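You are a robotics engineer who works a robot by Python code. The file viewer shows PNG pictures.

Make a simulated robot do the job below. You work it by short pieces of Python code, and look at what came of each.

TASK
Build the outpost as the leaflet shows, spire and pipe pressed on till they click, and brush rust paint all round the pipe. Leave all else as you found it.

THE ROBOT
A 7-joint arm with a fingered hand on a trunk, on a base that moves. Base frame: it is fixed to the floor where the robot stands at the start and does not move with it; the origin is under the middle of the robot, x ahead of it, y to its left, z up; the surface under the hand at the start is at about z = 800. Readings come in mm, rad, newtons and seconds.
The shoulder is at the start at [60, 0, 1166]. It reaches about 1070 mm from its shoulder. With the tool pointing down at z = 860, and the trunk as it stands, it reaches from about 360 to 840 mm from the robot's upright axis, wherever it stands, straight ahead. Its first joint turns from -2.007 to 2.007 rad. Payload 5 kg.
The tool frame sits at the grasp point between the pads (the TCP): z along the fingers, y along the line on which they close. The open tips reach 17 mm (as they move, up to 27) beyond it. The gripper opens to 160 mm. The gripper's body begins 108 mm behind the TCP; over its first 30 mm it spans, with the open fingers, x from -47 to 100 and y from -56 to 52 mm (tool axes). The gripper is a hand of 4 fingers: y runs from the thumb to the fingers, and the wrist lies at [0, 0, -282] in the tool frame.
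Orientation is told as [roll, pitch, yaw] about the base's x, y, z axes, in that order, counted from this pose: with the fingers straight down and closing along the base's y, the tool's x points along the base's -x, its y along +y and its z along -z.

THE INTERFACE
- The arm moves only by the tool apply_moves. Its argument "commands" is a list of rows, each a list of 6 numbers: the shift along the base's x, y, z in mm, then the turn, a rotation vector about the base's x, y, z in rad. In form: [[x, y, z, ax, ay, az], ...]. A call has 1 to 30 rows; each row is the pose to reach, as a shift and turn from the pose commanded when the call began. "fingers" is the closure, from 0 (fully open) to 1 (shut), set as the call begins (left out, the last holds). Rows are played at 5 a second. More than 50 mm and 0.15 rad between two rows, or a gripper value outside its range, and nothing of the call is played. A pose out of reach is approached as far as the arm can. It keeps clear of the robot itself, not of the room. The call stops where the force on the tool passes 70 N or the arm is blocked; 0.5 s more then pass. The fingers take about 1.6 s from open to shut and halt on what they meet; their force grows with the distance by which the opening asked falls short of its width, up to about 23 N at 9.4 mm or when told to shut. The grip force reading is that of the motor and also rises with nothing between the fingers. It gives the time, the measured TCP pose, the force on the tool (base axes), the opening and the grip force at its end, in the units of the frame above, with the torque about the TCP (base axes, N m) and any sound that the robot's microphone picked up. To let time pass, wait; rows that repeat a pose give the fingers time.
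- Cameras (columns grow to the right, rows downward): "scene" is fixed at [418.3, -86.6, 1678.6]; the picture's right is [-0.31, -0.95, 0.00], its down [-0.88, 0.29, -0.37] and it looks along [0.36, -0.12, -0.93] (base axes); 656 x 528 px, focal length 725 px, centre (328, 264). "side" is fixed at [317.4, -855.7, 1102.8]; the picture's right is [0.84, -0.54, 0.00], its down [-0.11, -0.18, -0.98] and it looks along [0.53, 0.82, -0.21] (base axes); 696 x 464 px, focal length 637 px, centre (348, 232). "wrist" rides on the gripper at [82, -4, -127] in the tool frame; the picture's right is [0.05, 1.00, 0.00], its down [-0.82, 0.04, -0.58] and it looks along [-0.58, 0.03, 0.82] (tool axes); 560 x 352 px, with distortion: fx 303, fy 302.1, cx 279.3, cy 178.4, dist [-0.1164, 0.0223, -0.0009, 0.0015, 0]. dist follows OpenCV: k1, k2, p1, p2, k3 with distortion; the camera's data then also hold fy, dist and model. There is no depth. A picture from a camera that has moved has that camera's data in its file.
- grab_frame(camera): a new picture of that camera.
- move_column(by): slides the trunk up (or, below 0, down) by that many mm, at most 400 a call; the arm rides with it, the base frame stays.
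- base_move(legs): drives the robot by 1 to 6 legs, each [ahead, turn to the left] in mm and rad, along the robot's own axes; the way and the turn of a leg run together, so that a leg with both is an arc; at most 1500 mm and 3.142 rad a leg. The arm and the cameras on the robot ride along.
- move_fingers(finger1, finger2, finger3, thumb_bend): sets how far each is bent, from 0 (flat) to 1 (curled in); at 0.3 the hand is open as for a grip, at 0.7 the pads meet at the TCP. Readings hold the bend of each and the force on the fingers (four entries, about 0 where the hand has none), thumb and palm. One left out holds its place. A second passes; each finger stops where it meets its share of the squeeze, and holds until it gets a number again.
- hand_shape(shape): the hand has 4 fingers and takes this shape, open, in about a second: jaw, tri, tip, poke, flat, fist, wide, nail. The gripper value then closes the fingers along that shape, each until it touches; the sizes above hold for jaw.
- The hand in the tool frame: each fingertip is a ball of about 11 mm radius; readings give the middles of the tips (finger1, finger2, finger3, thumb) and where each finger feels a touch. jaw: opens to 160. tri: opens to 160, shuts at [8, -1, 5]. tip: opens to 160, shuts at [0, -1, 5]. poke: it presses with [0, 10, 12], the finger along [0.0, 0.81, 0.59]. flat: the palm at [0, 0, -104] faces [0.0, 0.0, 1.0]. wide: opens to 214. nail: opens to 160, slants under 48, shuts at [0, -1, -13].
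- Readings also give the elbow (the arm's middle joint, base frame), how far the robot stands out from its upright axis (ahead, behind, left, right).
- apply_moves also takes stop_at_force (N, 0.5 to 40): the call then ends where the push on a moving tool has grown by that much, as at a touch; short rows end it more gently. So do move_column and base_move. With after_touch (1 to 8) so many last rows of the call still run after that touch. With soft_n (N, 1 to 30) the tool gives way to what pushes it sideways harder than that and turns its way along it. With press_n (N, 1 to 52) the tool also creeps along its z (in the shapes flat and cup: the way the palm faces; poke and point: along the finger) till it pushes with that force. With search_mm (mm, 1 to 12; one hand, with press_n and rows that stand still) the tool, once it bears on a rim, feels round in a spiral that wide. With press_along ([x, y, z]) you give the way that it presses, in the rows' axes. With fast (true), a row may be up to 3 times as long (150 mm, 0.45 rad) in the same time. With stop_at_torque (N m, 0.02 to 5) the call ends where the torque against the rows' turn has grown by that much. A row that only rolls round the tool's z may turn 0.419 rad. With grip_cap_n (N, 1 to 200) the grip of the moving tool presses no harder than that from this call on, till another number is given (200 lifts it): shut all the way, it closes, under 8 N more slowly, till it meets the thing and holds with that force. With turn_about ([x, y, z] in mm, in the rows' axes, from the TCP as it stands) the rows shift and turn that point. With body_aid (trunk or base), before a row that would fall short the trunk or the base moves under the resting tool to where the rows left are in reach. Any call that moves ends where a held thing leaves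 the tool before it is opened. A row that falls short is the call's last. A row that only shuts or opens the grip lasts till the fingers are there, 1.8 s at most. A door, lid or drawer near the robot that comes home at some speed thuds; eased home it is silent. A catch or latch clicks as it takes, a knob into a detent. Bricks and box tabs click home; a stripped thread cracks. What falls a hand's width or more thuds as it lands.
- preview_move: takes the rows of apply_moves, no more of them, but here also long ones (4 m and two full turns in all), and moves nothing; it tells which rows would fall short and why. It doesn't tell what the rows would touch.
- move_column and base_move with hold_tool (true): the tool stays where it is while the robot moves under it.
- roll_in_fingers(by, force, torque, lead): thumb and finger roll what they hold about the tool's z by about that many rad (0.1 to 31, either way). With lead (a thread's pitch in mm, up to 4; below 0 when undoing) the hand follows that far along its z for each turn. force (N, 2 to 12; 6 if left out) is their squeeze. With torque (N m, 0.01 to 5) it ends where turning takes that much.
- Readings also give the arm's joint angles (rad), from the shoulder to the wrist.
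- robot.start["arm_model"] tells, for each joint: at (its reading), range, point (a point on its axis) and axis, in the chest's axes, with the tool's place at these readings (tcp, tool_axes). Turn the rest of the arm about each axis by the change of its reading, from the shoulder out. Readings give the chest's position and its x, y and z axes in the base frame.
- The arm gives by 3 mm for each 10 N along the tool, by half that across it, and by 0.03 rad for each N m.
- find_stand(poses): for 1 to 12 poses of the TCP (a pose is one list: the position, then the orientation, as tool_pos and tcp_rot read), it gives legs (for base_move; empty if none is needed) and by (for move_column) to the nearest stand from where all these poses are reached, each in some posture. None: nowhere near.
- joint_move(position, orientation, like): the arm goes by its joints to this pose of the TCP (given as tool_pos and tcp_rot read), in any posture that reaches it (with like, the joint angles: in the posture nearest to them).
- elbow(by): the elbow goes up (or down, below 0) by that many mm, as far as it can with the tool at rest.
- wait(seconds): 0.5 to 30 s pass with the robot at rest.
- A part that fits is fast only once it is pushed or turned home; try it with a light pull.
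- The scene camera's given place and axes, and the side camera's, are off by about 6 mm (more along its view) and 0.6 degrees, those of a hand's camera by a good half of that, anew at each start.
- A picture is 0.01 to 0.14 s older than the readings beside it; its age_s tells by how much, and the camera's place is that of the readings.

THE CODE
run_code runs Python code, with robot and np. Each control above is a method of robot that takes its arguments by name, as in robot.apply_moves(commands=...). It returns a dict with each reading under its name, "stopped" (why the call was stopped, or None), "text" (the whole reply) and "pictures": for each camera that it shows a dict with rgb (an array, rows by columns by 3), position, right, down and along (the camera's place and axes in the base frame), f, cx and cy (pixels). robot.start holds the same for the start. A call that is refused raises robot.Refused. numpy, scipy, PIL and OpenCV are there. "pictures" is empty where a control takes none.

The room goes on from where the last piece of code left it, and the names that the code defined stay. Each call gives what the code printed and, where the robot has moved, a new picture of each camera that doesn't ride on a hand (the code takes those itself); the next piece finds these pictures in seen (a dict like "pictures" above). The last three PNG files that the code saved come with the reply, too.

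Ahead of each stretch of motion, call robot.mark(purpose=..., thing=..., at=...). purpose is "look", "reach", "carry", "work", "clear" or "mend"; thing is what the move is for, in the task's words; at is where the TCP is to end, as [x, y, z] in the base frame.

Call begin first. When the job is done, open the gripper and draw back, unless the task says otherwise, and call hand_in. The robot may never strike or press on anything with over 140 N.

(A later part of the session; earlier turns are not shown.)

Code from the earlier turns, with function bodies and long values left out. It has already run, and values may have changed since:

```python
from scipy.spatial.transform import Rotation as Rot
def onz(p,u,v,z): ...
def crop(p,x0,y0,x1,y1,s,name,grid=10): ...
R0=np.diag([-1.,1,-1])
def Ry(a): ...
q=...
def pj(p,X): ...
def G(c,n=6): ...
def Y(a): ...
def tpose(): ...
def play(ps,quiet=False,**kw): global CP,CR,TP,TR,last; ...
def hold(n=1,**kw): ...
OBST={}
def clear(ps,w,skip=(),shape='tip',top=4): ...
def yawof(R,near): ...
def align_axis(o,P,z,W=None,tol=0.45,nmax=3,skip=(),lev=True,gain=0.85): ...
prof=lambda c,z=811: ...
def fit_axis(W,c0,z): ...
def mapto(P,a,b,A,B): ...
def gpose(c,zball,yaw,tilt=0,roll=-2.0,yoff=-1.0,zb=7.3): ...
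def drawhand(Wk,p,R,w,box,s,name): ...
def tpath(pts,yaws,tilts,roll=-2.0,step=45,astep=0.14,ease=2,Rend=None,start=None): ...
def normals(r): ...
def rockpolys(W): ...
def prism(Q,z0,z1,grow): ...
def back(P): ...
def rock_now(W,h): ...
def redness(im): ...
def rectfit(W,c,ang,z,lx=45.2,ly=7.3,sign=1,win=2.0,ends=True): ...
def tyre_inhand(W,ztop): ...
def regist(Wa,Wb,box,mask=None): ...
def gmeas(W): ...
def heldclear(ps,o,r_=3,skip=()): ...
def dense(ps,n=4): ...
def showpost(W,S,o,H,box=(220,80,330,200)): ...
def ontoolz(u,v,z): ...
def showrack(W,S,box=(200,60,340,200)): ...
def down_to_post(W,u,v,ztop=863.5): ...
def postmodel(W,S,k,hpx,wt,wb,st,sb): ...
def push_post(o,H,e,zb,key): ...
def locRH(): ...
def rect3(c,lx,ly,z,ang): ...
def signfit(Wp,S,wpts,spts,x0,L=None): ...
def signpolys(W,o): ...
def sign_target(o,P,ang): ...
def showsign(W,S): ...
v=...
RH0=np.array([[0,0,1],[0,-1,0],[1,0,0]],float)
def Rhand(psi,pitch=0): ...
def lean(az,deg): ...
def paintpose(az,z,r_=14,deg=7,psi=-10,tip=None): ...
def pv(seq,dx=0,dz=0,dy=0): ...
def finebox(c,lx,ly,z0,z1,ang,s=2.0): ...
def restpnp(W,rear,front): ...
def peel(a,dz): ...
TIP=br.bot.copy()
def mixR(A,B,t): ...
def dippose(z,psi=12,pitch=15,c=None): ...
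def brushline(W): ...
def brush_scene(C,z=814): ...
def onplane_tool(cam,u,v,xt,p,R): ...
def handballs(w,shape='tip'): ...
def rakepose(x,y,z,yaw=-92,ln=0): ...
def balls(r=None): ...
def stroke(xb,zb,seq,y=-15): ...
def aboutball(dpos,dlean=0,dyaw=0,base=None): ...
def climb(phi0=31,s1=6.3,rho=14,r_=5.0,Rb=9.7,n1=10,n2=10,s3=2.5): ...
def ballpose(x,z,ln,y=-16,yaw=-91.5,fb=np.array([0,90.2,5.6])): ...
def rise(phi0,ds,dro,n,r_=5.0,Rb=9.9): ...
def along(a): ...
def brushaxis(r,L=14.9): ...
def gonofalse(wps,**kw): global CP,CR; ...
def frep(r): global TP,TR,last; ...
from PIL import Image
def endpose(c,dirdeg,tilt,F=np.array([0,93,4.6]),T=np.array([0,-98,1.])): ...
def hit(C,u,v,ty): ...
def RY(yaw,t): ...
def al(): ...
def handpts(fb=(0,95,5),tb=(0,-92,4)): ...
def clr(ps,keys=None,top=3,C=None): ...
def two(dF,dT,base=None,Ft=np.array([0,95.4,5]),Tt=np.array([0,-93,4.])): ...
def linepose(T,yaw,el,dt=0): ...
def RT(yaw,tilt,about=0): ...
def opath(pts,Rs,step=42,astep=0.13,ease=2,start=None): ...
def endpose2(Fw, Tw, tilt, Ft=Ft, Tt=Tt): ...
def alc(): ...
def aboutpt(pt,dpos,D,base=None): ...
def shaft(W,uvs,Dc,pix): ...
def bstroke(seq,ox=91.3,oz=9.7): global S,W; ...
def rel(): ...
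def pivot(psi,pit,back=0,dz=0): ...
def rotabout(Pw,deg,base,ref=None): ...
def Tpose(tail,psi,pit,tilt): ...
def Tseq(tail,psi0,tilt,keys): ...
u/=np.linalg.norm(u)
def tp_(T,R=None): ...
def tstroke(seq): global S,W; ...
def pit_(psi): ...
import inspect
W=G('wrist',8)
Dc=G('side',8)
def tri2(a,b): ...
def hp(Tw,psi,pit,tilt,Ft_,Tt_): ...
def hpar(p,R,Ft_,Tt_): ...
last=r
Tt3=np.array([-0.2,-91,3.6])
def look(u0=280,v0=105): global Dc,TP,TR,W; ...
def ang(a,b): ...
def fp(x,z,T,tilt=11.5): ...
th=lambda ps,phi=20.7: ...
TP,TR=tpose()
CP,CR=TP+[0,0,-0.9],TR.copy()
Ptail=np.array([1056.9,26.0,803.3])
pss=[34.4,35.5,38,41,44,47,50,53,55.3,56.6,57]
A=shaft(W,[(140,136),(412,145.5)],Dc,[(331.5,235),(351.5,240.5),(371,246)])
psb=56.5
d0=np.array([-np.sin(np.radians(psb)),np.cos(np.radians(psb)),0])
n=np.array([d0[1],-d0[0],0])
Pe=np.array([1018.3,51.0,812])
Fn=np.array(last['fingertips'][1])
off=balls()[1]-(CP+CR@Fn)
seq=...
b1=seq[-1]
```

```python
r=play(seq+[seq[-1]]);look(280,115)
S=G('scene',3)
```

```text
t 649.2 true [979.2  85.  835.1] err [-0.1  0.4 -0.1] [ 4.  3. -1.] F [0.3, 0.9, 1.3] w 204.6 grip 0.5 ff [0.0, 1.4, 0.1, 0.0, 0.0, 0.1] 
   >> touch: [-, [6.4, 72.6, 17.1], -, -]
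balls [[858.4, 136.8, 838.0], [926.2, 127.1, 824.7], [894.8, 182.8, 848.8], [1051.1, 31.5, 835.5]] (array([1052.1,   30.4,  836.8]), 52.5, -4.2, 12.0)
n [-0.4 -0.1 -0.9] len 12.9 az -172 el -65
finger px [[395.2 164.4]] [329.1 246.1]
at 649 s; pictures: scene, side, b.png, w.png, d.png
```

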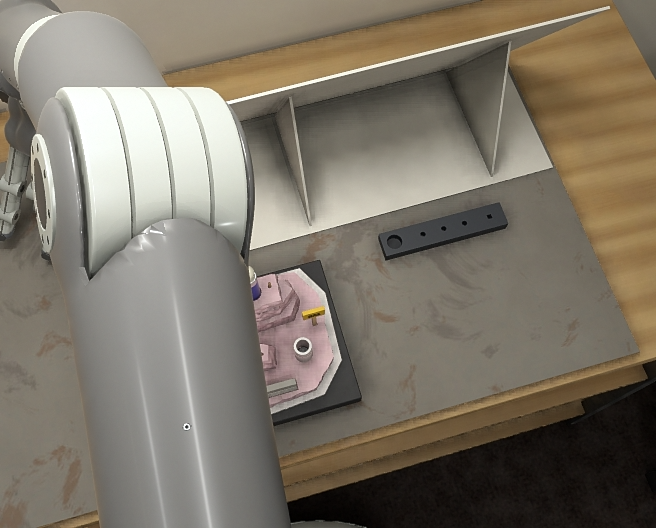

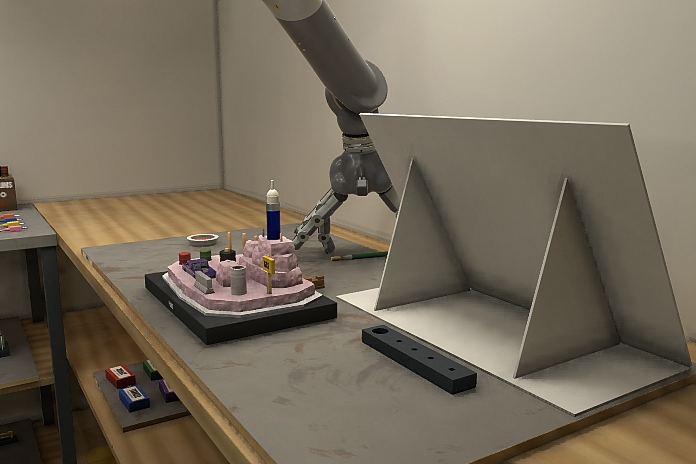

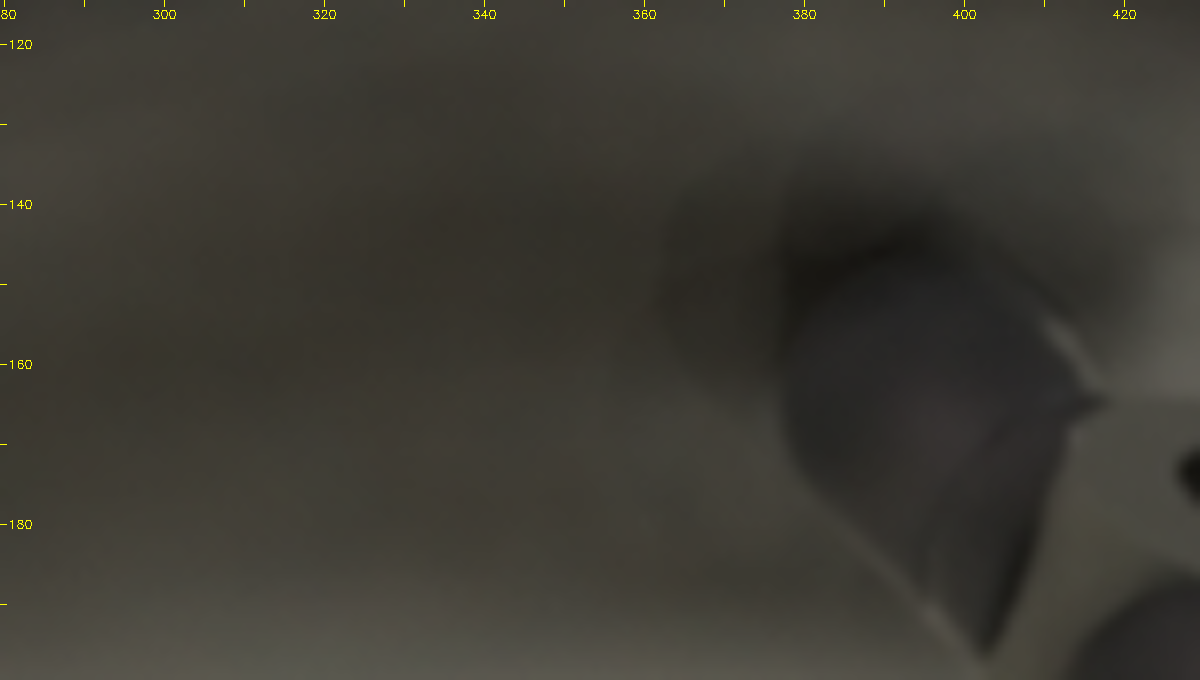

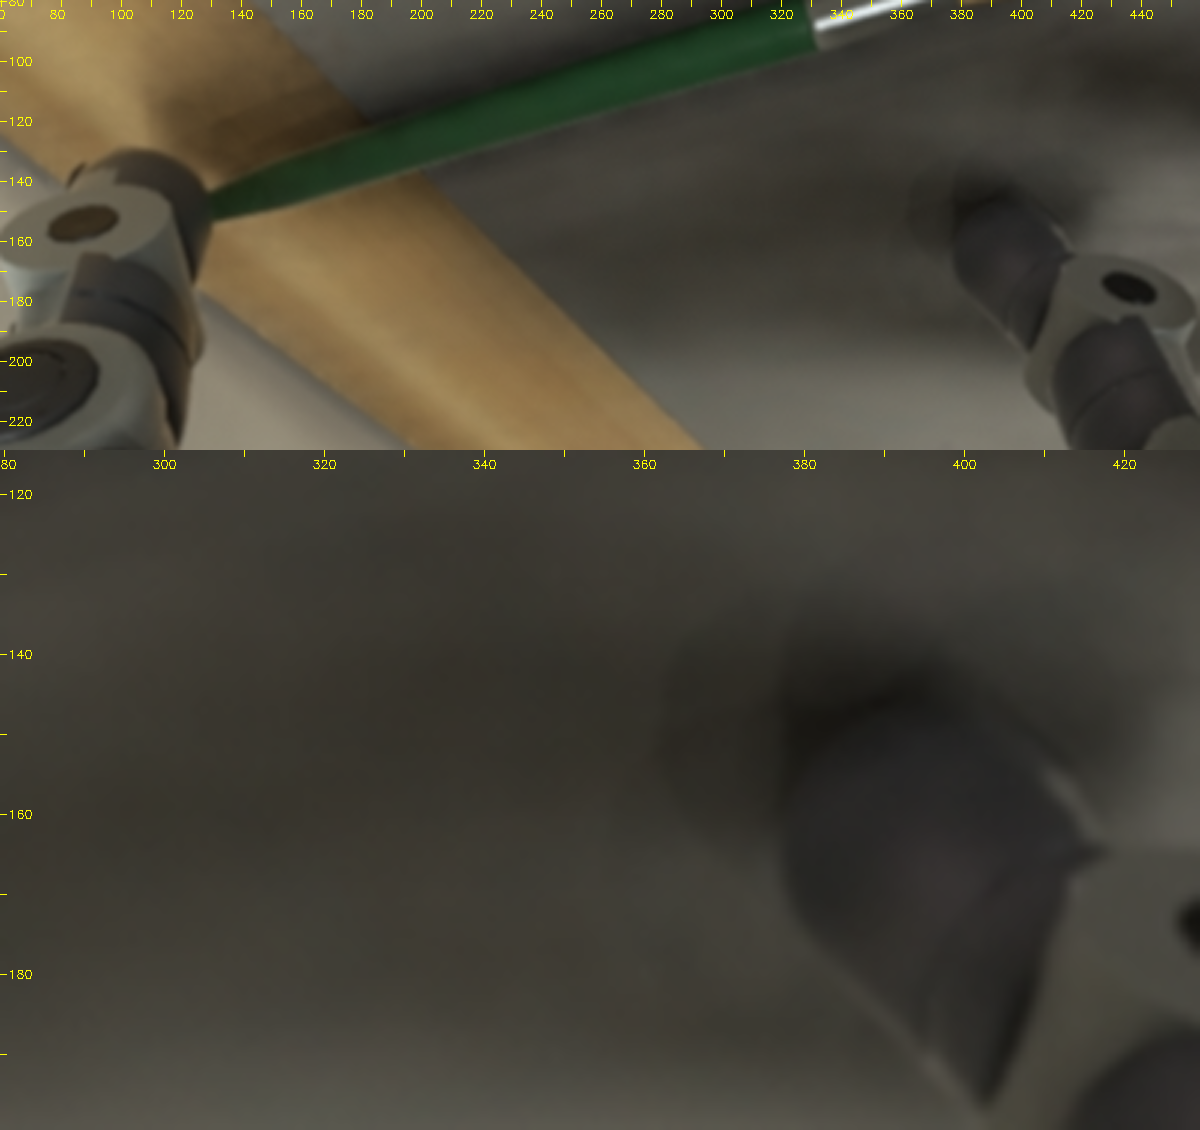

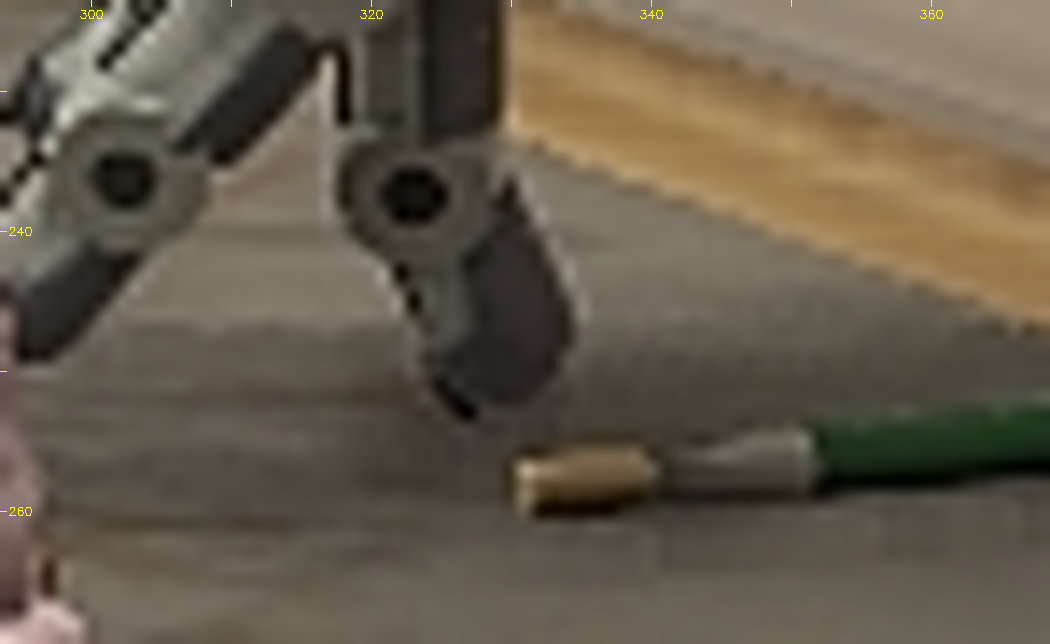

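```python
W=G('wrist',8);Dc=G('side',8)
crop(W,90,40,440,190,3,'w.png')
print(brush_scene(W,817))
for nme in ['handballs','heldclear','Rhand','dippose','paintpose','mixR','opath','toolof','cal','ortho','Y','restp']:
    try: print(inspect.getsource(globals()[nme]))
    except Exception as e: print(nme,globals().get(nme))
print(list(OBST.keys()))
```

```text
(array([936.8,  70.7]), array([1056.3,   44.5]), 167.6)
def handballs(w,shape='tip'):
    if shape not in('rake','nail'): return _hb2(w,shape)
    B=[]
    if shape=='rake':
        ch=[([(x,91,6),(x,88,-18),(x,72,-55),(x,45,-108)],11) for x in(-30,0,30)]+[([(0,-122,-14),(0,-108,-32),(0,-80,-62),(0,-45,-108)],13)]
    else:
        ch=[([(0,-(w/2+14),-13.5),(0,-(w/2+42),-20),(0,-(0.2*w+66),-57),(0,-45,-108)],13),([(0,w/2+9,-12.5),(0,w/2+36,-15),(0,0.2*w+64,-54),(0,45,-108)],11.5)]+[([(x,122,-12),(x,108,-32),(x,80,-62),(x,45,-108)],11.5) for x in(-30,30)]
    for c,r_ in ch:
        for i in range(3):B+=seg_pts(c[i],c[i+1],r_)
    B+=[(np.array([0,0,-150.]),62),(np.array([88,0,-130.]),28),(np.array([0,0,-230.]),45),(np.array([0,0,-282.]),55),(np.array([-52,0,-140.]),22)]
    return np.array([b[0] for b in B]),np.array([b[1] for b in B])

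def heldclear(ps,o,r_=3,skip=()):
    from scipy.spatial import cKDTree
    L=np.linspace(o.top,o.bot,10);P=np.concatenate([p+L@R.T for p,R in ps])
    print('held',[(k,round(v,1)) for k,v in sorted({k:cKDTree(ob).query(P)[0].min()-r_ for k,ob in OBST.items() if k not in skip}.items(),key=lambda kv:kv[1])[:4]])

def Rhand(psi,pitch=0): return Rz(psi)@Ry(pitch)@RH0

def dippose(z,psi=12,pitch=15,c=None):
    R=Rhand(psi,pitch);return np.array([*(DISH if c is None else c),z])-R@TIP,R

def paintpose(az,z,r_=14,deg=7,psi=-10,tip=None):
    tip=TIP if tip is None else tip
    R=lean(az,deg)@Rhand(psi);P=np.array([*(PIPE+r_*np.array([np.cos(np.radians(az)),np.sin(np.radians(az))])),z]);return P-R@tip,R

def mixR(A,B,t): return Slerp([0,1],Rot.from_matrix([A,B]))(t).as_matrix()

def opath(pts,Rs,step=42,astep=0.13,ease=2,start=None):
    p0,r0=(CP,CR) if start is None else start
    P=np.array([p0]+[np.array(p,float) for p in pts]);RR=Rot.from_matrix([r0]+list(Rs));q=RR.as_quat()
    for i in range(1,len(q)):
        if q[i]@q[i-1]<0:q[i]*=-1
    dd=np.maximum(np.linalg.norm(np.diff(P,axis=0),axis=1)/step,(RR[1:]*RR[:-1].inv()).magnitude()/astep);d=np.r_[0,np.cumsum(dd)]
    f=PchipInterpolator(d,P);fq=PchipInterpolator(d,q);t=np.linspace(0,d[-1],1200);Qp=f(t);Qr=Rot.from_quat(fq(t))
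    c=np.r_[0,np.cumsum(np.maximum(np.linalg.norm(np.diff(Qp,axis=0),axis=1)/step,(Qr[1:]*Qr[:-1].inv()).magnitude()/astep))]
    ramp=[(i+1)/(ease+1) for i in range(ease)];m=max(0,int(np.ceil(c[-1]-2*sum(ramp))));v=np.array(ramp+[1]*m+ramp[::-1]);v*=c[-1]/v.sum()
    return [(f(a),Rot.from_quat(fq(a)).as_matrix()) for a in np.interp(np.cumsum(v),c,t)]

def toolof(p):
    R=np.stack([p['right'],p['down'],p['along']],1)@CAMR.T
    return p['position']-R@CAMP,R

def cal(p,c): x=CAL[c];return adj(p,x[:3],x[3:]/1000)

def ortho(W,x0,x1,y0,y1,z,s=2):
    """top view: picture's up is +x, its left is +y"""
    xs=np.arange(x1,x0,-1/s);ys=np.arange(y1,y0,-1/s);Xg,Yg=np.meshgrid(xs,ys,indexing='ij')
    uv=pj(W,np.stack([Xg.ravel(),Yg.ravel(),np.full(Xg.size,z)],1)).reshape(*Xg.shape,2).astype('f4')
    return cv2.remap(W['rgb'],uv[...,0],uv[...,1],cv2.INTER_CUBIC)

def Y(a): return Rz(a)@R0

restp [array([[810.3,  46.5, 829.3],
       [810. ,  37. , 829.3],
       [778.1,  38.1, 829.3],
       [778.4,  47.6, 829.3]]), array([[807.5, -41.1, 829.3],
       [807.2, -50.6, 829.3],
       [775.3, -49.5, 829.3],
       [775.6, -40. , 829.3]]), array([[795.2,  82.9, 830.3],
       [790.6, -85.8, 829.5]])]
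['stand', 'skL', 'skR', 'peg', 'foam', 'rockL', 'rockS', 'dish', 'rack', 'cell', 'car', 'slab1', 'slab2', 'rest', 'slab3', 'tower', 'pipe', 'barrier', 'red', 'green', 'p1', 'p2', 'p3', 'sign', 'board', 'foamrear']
at 649 s; pictures: w.png
```

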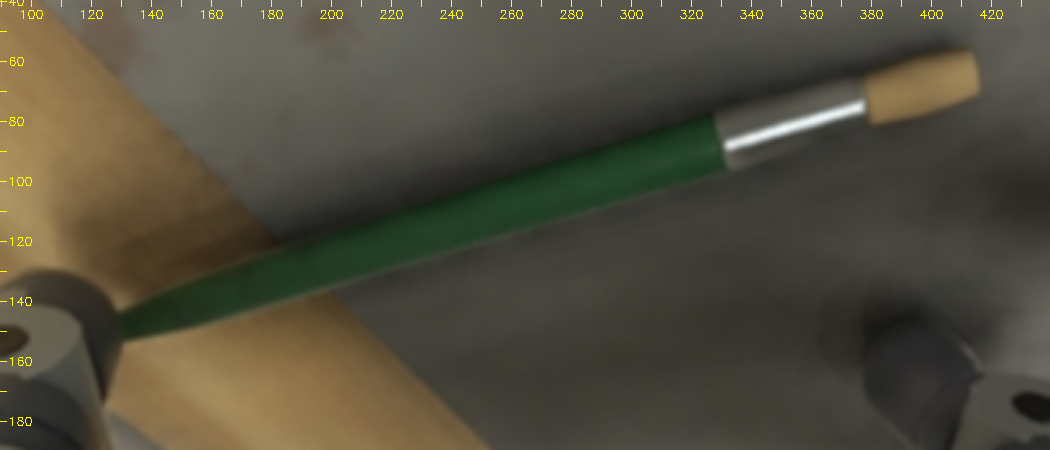

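```python
PP=np.array([onz(W,*uv,817) for uv in [(415,63.5),(378.5,72.7),(329.7,86.7),(260,107),(190,129),(131,148.5)]]);print(PP.round(1))
db=PP[0]-PP[4];db/=np.linalg.norm(db);print(db,np.degrees(np.arctan2(db[1],db[0])),[(round((p-PP[0])@db,1),round(np.cross(db,p-PP[0])[2],1)) for p in PP])
print(shaft(W,[(190,129),(415,63.5)],Dc,[(330.5,258.2),(351.8,256.3)]))
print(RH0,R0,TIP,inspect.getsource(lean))
print(last['text'])
print(robot.start['arm_model'])
```

```text
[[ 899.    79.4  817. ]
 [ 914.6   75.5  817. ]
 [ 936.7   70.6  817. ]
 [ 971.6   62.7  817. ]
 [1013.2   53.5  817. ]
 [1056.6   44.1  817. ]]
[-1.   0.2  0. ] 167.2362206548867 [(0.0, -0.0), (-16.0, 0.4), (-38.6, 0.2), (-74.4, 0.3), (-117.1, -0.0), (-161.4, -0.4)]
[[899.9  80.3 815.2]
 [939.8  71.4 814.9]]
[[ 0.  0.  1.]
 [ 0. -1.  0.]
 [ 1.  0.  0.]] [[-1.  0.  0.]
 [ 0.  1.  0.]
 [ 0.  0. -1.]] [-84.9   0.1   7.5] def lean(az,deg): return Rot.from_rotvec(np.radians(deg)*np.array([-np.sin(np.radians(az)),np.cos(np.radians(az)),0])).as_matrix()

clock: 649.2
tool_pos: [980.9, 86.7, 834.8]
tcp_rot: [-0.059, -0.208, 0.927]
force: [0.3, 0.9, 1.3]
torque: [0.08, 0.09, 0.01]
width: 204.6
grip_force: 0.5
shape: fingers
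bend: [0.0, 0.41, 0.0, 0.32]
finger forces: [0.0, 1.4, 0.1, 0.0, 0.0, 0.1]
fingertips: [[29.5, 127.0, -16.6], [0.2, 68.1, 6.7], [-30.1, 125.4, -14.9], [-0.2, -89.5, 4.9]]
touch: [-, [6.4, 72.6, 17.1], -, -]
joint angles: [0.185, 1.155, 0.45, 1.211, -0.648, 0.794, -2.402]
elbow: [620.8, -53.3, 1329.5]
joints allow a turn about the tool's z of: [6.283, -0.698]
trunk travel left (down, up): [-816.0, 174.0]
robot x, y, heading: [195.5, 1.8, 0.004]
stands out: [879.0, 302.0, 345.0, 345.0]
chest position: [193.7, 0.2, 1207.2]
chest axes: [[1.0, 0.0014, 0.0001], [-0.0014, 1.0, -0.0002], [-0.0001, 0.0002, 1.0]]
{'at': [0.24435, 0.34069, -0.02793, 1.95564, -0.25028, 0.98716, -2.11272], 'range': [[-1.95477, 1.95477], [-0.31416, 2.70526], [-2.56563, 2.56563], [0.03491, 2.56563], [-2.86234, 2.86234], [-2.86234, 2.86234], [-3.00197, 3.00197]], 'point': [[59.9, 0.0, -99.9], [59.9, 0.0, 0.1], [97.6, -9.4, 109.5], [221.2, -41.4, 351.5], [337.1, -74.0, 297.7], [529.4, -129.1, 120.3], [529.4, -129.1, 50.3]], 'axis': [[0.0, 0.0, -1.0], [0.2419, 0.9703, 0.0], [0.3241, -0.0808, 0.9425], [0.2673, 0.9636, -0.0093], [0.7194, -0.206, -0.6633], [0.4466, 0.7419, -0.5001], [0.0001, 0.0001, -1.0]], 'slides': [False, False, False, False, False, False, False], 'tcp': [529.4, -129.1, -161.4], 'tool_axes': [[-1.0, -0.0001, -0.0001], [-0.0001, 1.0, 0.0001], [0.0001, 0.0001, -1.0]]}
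at 649 s; pictures: none, as the robot has not moved
```

```python
for k in OBST:
    o=OBST[k];print(k,o.min(0).round(0),o.max(0).round(0))
for L in (72,80,88,96):
    for ln in (8,12,16):
        R=Ry(ln)@Y(-91.9);ax=np.array([792.2,-1.5,830])+np.array([0.033,1,0])*(85-L)
        p=ax+[0,0,5]-R@np.array([0,-1,-5.5]);print(L,ln,R[:,2].round(2),end=' ');clear([(p,R)],10,shape='nail',top=5)
S0=G('scene',3);print(onz(S0,638,353,812),onz(S0,235,470,812),onz(S0,235,480,800))
```

```text
stand [ 801. -529.  811.] [ 992. -105. 1074.]
skL [694. -72. 855.] [697. -69. 920.]
skR [ 701. -112.  855.] [ 704. -109.  920.]
peg [667.   6. 856.] [690.  30. 876.]
foam [ 581. -166.  852.] [743.  78. 852.]
rockL [626. -97. 853.] [661. -47. 879.]
rockS [686. -48. 872.] [719. -12. 892.]
dish [729. 307. 819.] [791. 369. 824.]
rack [ 724. -427.  815.] [ 759. -263.  825.]
cell [617. -27. 855.] [634.  10. 855.]
car [610. -44. 860.] [640.  27. 868.]
slab1 [ 673. -133.  862.] [725. -11. 872.]
slab2 [ 671. -137.  882.] [727. -53. 892.]
rest [775. -51. 811.] [810.  48. 829.]
slab3 [ 674. -122.  898.] [724. -54. 908.]
tower [ 692. -100.  908.] [711. -82. 989.]
pipe [ 622. -137.  856.] [ 642. -116.  886.]
barrier [ 596. -109.  861.] [606. -63. 871.]
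red [616.  47. 856.] [634.  64. 871.]
green [650.  50. 853.] [668.  67. 868.]
p1 [696.  56. 856.] [702.  62. 891.]
p2 [712.  34. 856.] [718.  40. 891.]
p3 [719.   8. 856.] [725.  14. 891.]
sign [ 660. -163.  855.] [ 667. -136.  899.]
board [ 563. -180.  834.] [754.  88. 834.]
foamrear [ 735. -120.  853.] [740.   6. 853.]
72 8 [-0.1  0.  -1. ] clearance [('foam', -4.4), ('p3', -3.0), ('foamrear', -1.1), ('board', 6.9), ('rest', 13.8)]
72 12 [-0.2  0.  -1. ] clearance [('foam', -1.6), ('foamrear', 1.1), ('p3', 2.6), ('board', 9.4), ('rest', 12.7)]
72 16 [-0.3  0.  -1. ] clearance [('foam', 1.5), ('foamrear', 3.8), ('p3', 7.1), ('rest', 11.4), ('board', 12.0)]
80 8 [-0.1  0.  -1. ] clearance [('foam', -4.1), ('foamrear', -3.6), ('p3', -2.5), ('board', 6.9), ('slab1', 10.0)]
80 12 [-0.2  0.  -1. ] clearance [('foam', -1.4), ('foamrear', -1.0), ('p3', 2.9), ('board', 9.4), ('rest', 12.7)]
80 16 [-0.3  0.  -1. ] clearance [('foam', 1.7), ('foamrear', 2.1), ('p3', 7.2), ('rest', 11.4), ('board', 12.0)]
88 8 [-0.1  0.  -1. ] clearance [('foam', -4.3), ('foamrear', -3.6), ('p3', 1.6), ('slab1', 4.9), ('board', 6.8)]
88 12 [-0.2  0.  -1. ] clearance [('foam', -1.6), ('foamrear', -1.0), ('p3', 5.9), ('slab1', 8.8), ('board', 9.4)]
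88 16 [-0.3  0.  -1. ] clearance [('foam', 1.5), ('foamrear', 2.1), ('p3', 9.9), ('rest', 11.4), ('board', 12.0)]
96 8 [-0.1  0.  -1. ] clearance [('foam', -4.5), ('foamrear', -3.6), ('slab1', 2.6), ('board', 6.9), ('p3', 8.1)]
96 12 [-0.2  0.  -1. ] clearance [('foam', -1.7), ('foamrear', -0.9), ('slab1', 6.9), ('board', 9.4), ('p3', 11.3)]
96 16 [-0.3  0.  -1. ] clearance [('foam', 1.4), ('foamrear', 2.1), ('slab1', 10.3), ('rest', 11.4), ('board', 12.0)]
[ 520.3 -515.   812. ] [535.5 -14.3 812. ] [526.3 -10.4 800. ]
at 649 s; pictures: none, as the robot has not moved
```

```python
Bp=PP[0]-88*db;yb=np.degrees(np.arctan2(db[1],db[0]))-180;print(Bp,yb)
robot.mark(purpose='mend',thing='brush',at=[float(Bp[0]),float(Bp[1]),812])
r=robot.hand_shape(shape='nail');last=r;TP,TR=tpose();print(r['fingertips'],r['finger forces'],r['force'],r['width'],TP-CP)
Rg=Y(yb)
ps=opath([[980,82,858],[982,72,872],[Bp[0],Bp[1],862],[Bp[0],Bp[1],838]],[mixR(CR,Rg,0.06),mixR(CR,Rg,0.55),mixR(CR,Rg,0.97),Rg],step=22,astep=0.13)
print(len(ps));print(pv(ps))
for i,(p,R) in enumerate(ps): print(i,p.round(0),round(yawof(R,0),0),(p+np.array([[0,91,6],[0,-93,4],[30,122,-12],[-30,122,-12]])@R.T)[:,2].round(0))
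clear(ps[:6],150,shape='tip');clear(ps[6:],30,shape='nail')
```

```text
[984.9  59.9 817. ] -12.763779345113306
[[29.4, 124.5, -15.5], [-0.3, 87.0, 6.8], [-29.9, 121.8, -11.7], [0.3, -93.3, 3.5]] [0.0, 0.1, 0.0, 0.0, 0.1, 0.0] [0.4, 0.2, -0.3] 158.9 [ 0.2  2.  -0.2]
13
every row is in reach
0 [979.  84. 842.] 52.0 [831. 844. 840. 853.]
1 [980.  82. 856.] 50.0 [845. 857. 855. 867.]
2 [981.  80. 864.] 43.0 [855. 863. 866. 877.]
3 [981.  78. 868.] 36.0 [860. 866. 872. 882.]
4 [981.  76. 870.] 29.0 [863. 867. 876. 885.]
5 [982.  74. 872.] 22.0 [865. 868. 880. 887.]
6 [982.  72. 872.] 16.0 [866. 868. 881. 887.]
7 [983.  68. 871.] 9.0 [866. 867. 882. 886.]
8 [984.  65. 870.] 2.0 [865. 865. 881. 884.]
9 [984.  62. 867.] -5.0 [862. 863. 879. 881.]
10 [985.  60. 859.] -11.0 [853. 855. 871. 871.]
11 [985.  60. 845.] -13.0 [839. 841. 857. 857.]
12 [985.  60. 838.] -13.0 [832. 834. 850. 850.]
clearance [('wall', 40.6), ('stand', 78.7), ('rest', 90.5), ('board', 106.3)]
clearance [('wall', 48.9), ('stand', 88.0), ('rest', 139.9), ('p3', 165.2)]
at 650 s; pictures: scene, side
```

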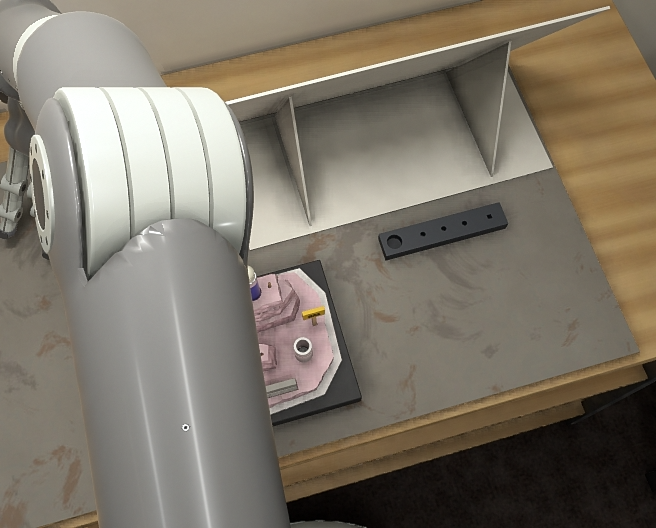

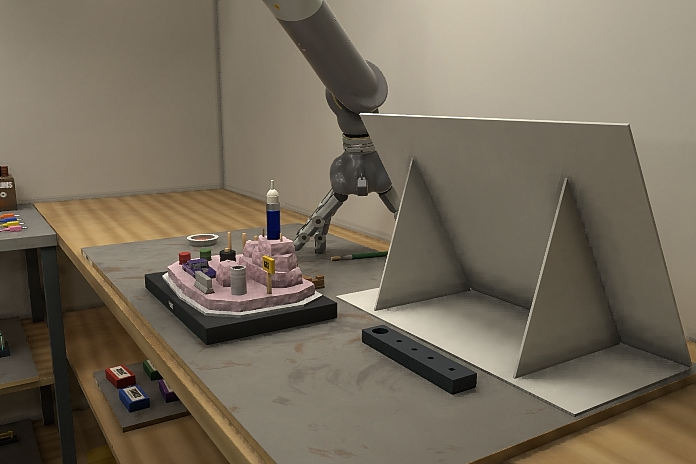

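```python
ps2=[(CP+[0,0,19],CR.copy())]+ps[2:]
r=play(ps2+[ps2[-1]],fingers=0.865)
print(r['fingertips'],r['width'])
W=G('wrist',8);Dc=G('side',8)
Image.fromarray(W['rgb'].astype('u1')).resize((1120,704),Image.LANCZOS).save('w.png')
q=pj(Dc,TP)[0];u,v=int(q[0]),int(q[1]);crop(Dc,u-60,v-50,u+50,v+24,10,'d.png');print(q,balls().round(1))
```

```text
Traceback (most recent call last):
  File "code368", line 3, in <module>
    r=play(ps2+[ps2[-1]],fingers=0.865)
  File "code28", line 7, in play
    r=robot.apply_moves(commands=rows_of(part),**kw); last=r
Refused: row 2 steps farther than a row can; nothing moved
at 650 s; pictures: scene, side
```

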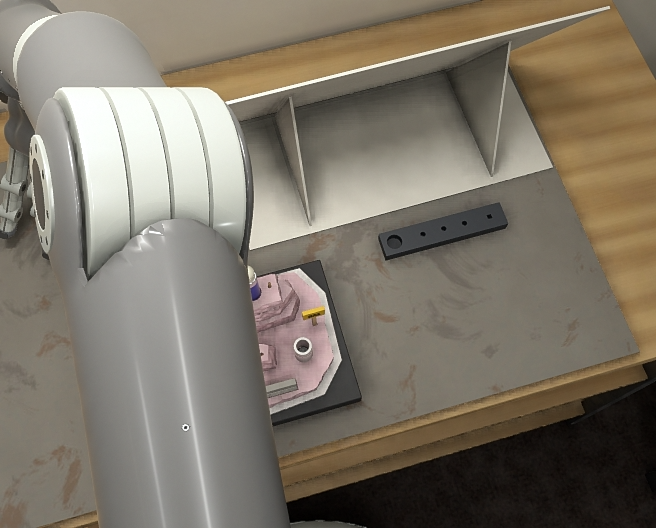

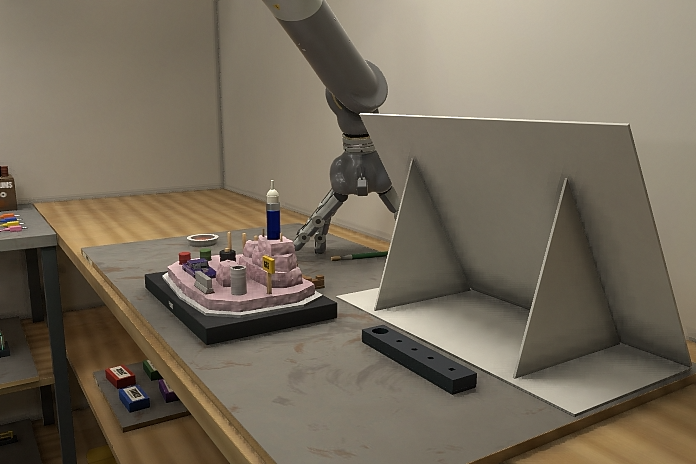

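```python
ps2=[(ps[1][0].copy(),ps[1][1])]+ps[2:]
r=play(ps2+[ps2[-1]],fingers=0.865)
print(r['fingertips'],r['width'])
W=G('wrist',8);Dc=G('side',8)
Image.fromarray(W['rgb'].astype('u1')).resize((1120,704),Image.LANCZOS).save('w.png')
q=pj(Dc,TP)[0];u,v=int(q[0]),int(q[1]);crop(Dc,u-60,v-50,u+50,v+24,10,'d.png');print(q,balls().round(1))
```

```text
t 653.2 true [984.1  60.4 838.6] err [-0.8  0.5  0.6] [ 3.  2. -5.] F [0.2, -0.1, 0.1] w 21.7 grip 0.1 ff [0.0, 0.0, 0.0, 0.0, 0.0, 0.1] 
[[30.3, 123.0, -14.0], [-0.1, 17.7, -13.9], [-30.0, 122.9, -11.1], [0.4, -25.3, -13.5]] 21.7
[375.3 241.6] [[ 982.4  187.   853. ]
 [ 988.2   77.6  852.6]
 [1041.1  173.3  850. ]
 [ 978.    35.8  852.1]]
at 653 s; pictures: scene, side, w.png, d.png
```

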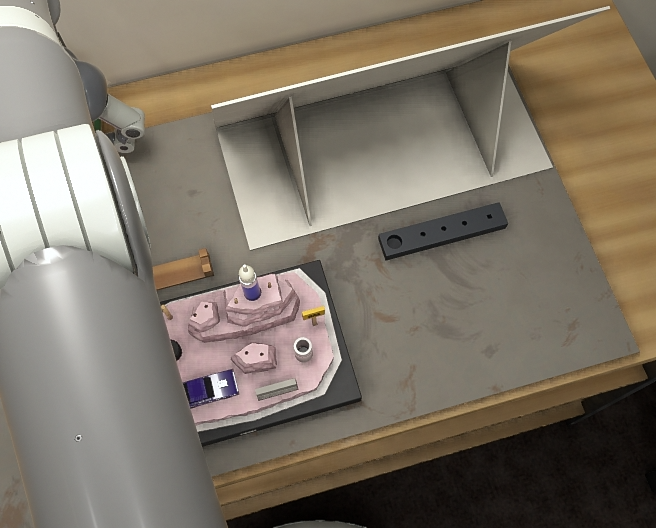

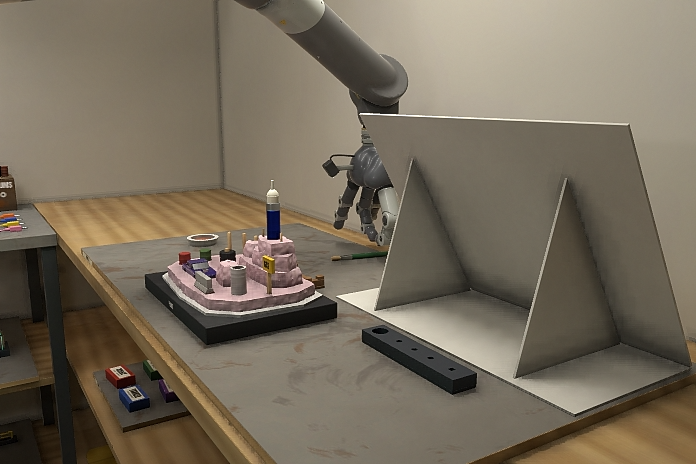

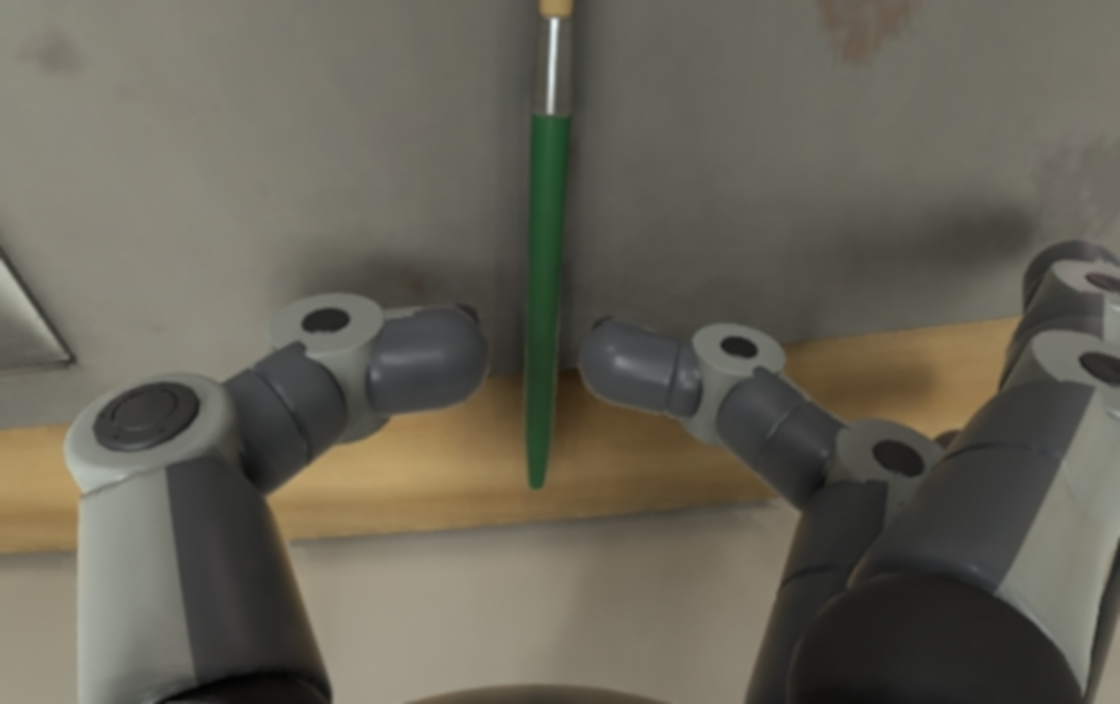

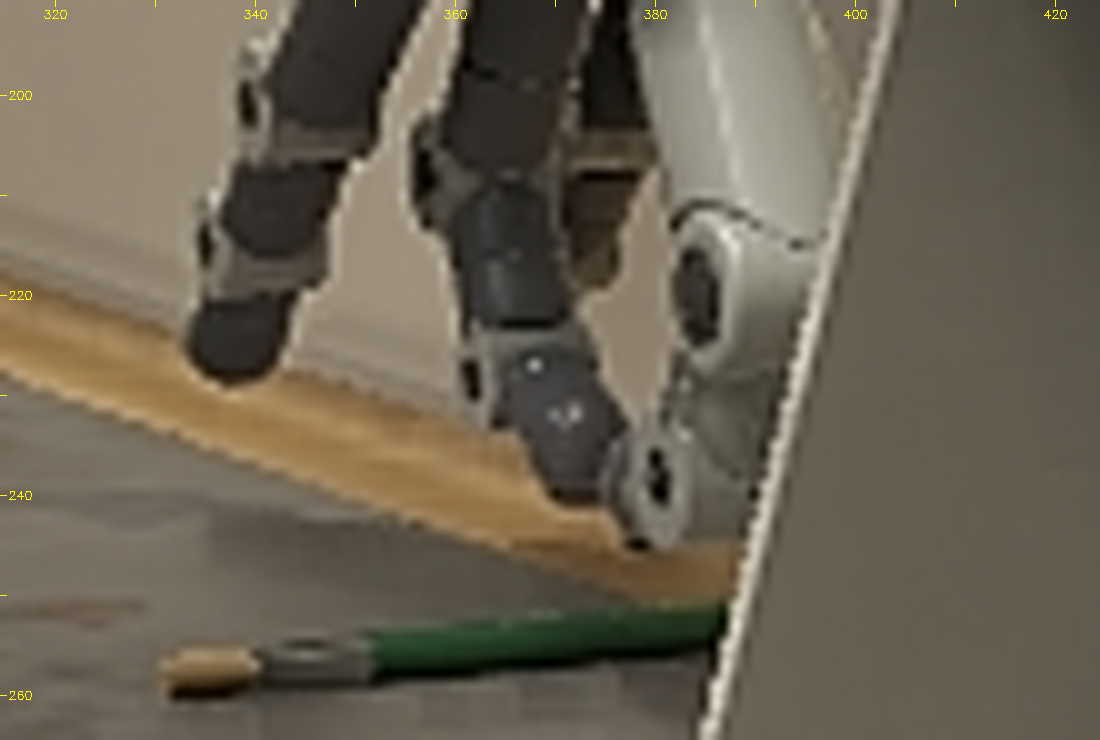

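```python
Q=np.array([onz(W,*uv,817) for uv in [(277.7,8),(275.3,57.5),(273.2,120),(270.6,190),(268.2,243)]]);print(Q.round(1));Qt=(Q-TP)@TR;print(Qt.round(1))
k=np.polyfit(Qt[:,0],Qt[:,1],1);print(k,np.degrees(k[0]))
dq=Q[0]-Q[-1];dq/=np.linalg.norm(dq);yb=np.degrees(np.arctan2(dq[1],dq[0]))-180;print(yb,yawof(TR,0))
tipw=Q[0]+16*dq;Bp=tipw-88*dq;Bp=Q[2]+dq*((Bp-Q[2])@dq)
Rg=Y(yb);Pg=Bp-Rg@np.array([0,-2.8,0]);err=TP-CP;print(Bp,Pg,err)
tgt=np.array([Pg[0]-err[0]*0.5,Pg[1]-err[1]*0.5,816.5])
r=play([(tgt+[0,0,13],Rg),(tgt+[0,0,5],Rg),(tgt,Rg)]+[(tgt,Rg)])
W=G('wrist',8);crop(W,200,110,350,210,8,'w.png')
```

```text
[[ 915.    76.2  817. ]
 [ 936.8   71.3  817. ]
 [ 969.4   64.4  817. ]
 [1016.5   54.1  817. ]
 [1064.5   43.2  817. ]]
[[ 70.8  -0.2  21.8]
 [ 48.5  -0.1  21.7]
 [ 15.2   0.5  21.7]
 [-33.    1.1  21.6]
 [-82.3   1.4  21.5]]
[-0.   0.6] -0.652051914237305
-12.438957384663524 -13.040913678928376
[985.4  60.8 817. ] [986.   63.6 817. ] [-0.8  0.5  0.6]
t 654.2 true [986.3  63.4 817. ] err [-0.   0.1  0.5] [  5.   0. -10.] F [-0.2, 0.3, 0.1] w 20.7 grip 0.2 ff [0.0, 0.0, 0.0, 0.1, 0.0, 0.0]
at 654 s; pictures: scene, side, w.png
```

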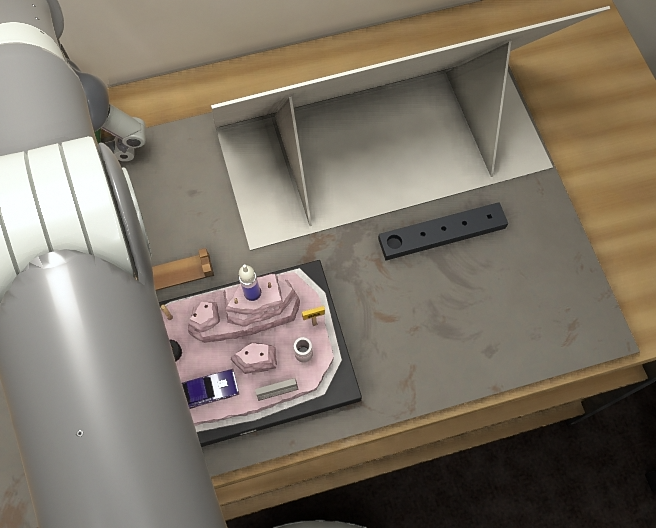

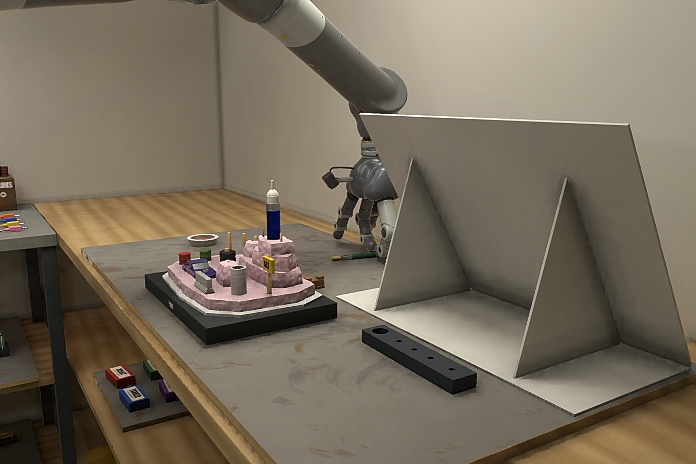

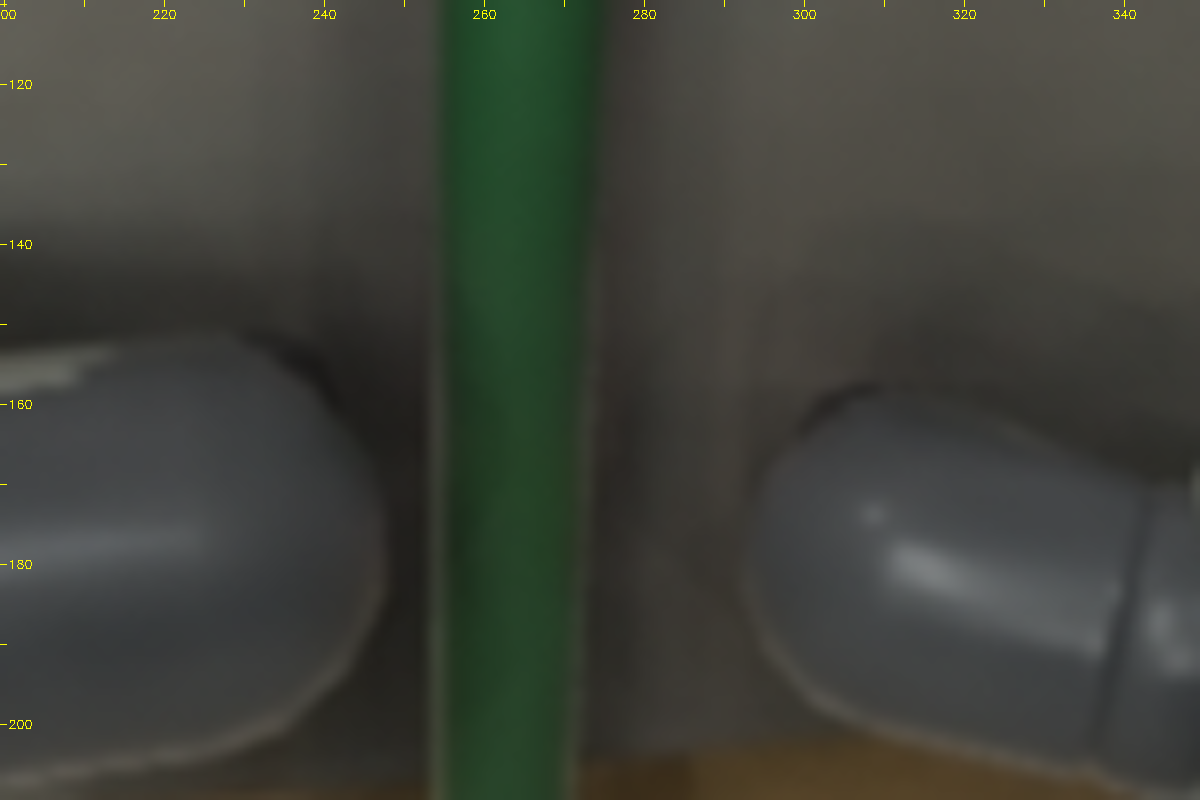

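```python
print(r['fingertips'],(onz(W,263,170,817)-TP)@TR)
p1=CP+CR@np.array([0,-2.4,2.0])
r=play([(p1,CR)]*2)
r=hold(5,press_n=3)
print(r['fingertips'])
W=G('wrist',4);a=crop(W,200,110,350,210,6,'a.png')
```

```text
[[30.2, 124.7, -15.2], [0.6, 21.7, -11.8], [-30.8, 125.1, -14.7], [0.1, -24.2, -13.9]] [-3.3 -3.5  0. ]
t 654.9 true [985.7  61.  813.5] err [-0.1 -0.  -1. ] [ 3.  2. -9.] F [-0.3, 0.3, -0.1] w 20.7 grip 0.1 ff [0.0, 0.1, 0.0, 0.1, 0.0, 0.0] 
t 656.1 true [985.6  60.9 811.1] err [0. 0. 0.] [ 4. -2. -9.] F [-0.5, 0.5, 3.9] w 20.9 grip 0.1 ff [0.1, 1.6, 0.1, 0.1, 2.4, 0.0] 
   >> mean force: [-0.13, -0.18, 1.1]
   >> touch: [-, [0.9, 18.3, -1.8], -, [-0.4, -23.2, -2.0]]
[[30.2, 124.7, -15.2], [0.6, 21.7, -11.8], [-30.8, 125.1, -14.7], [0.1, -24.2, -13.9]]
at 656 s; pictures: scene, side, a.png
```

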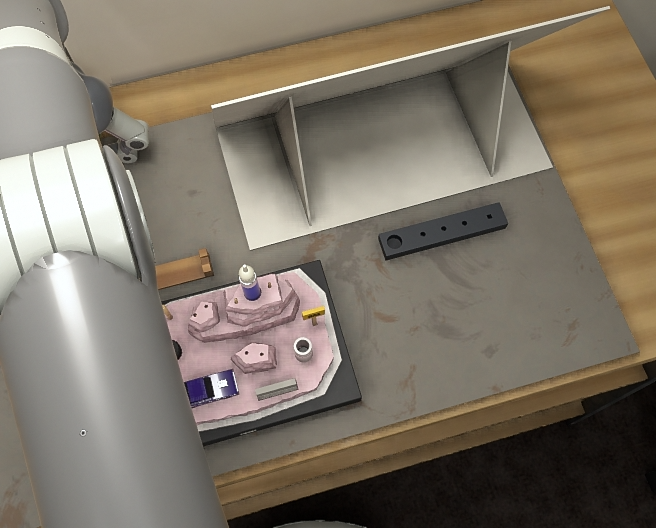

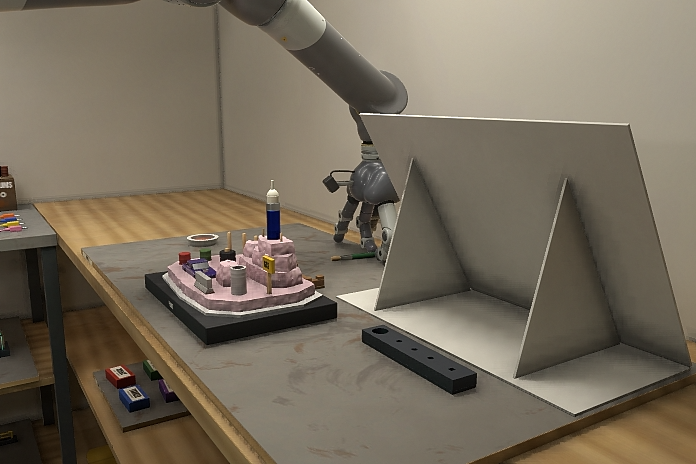

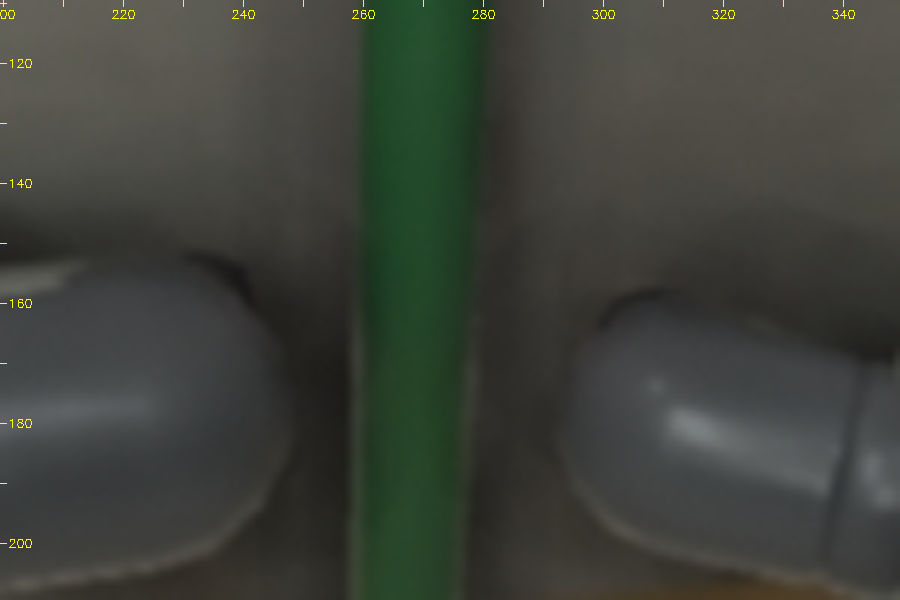

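```python
r=hold(8,press_n=3,fingers=1.0,grip_cap_n=5)
print(r['fingertips']);normals(r)
W=G('wrist',4);a=crop(W,200,110,350,210,6,'a.png')
Image.fromarray(W['rgb'].astype('u1')).resize((1120,704),Image.LANCZOS).save('w.png')
```

```text
t 658.2 true [986.   62.4 811.7] err [0. 0. 0.] [15. -1. -9.] F [0.8, 0.9, 4.4] w 3.3 grip 5.2 ff [3.5, 3.6, 0.0, 0.1, 4.0, 0.1] 
   >> mean force: [-0.32, 0.08, 3.31]
   >> touch: [[29.6, 115.4, 1.0], [0.0, 3.1, -9.2], -, [0.1, -6.7, -9.3]]
[[29.9, 115.0, -7.9], [0.3, 10.8, -12.4], [-30.4, 103.7, -0.2], [0.5, -15.8, -14.0]]
n [ 0.   0.1 -1. ] len 8.9 az 50 el -86
n [-0.2 -0.9 -0.4] len 8.3 az -101 el -23
n [ 0.2  0.9 -0.5] len 10.3 az 75 el -26
at 658 s; pictures: scene, side, a.png, w.png
```

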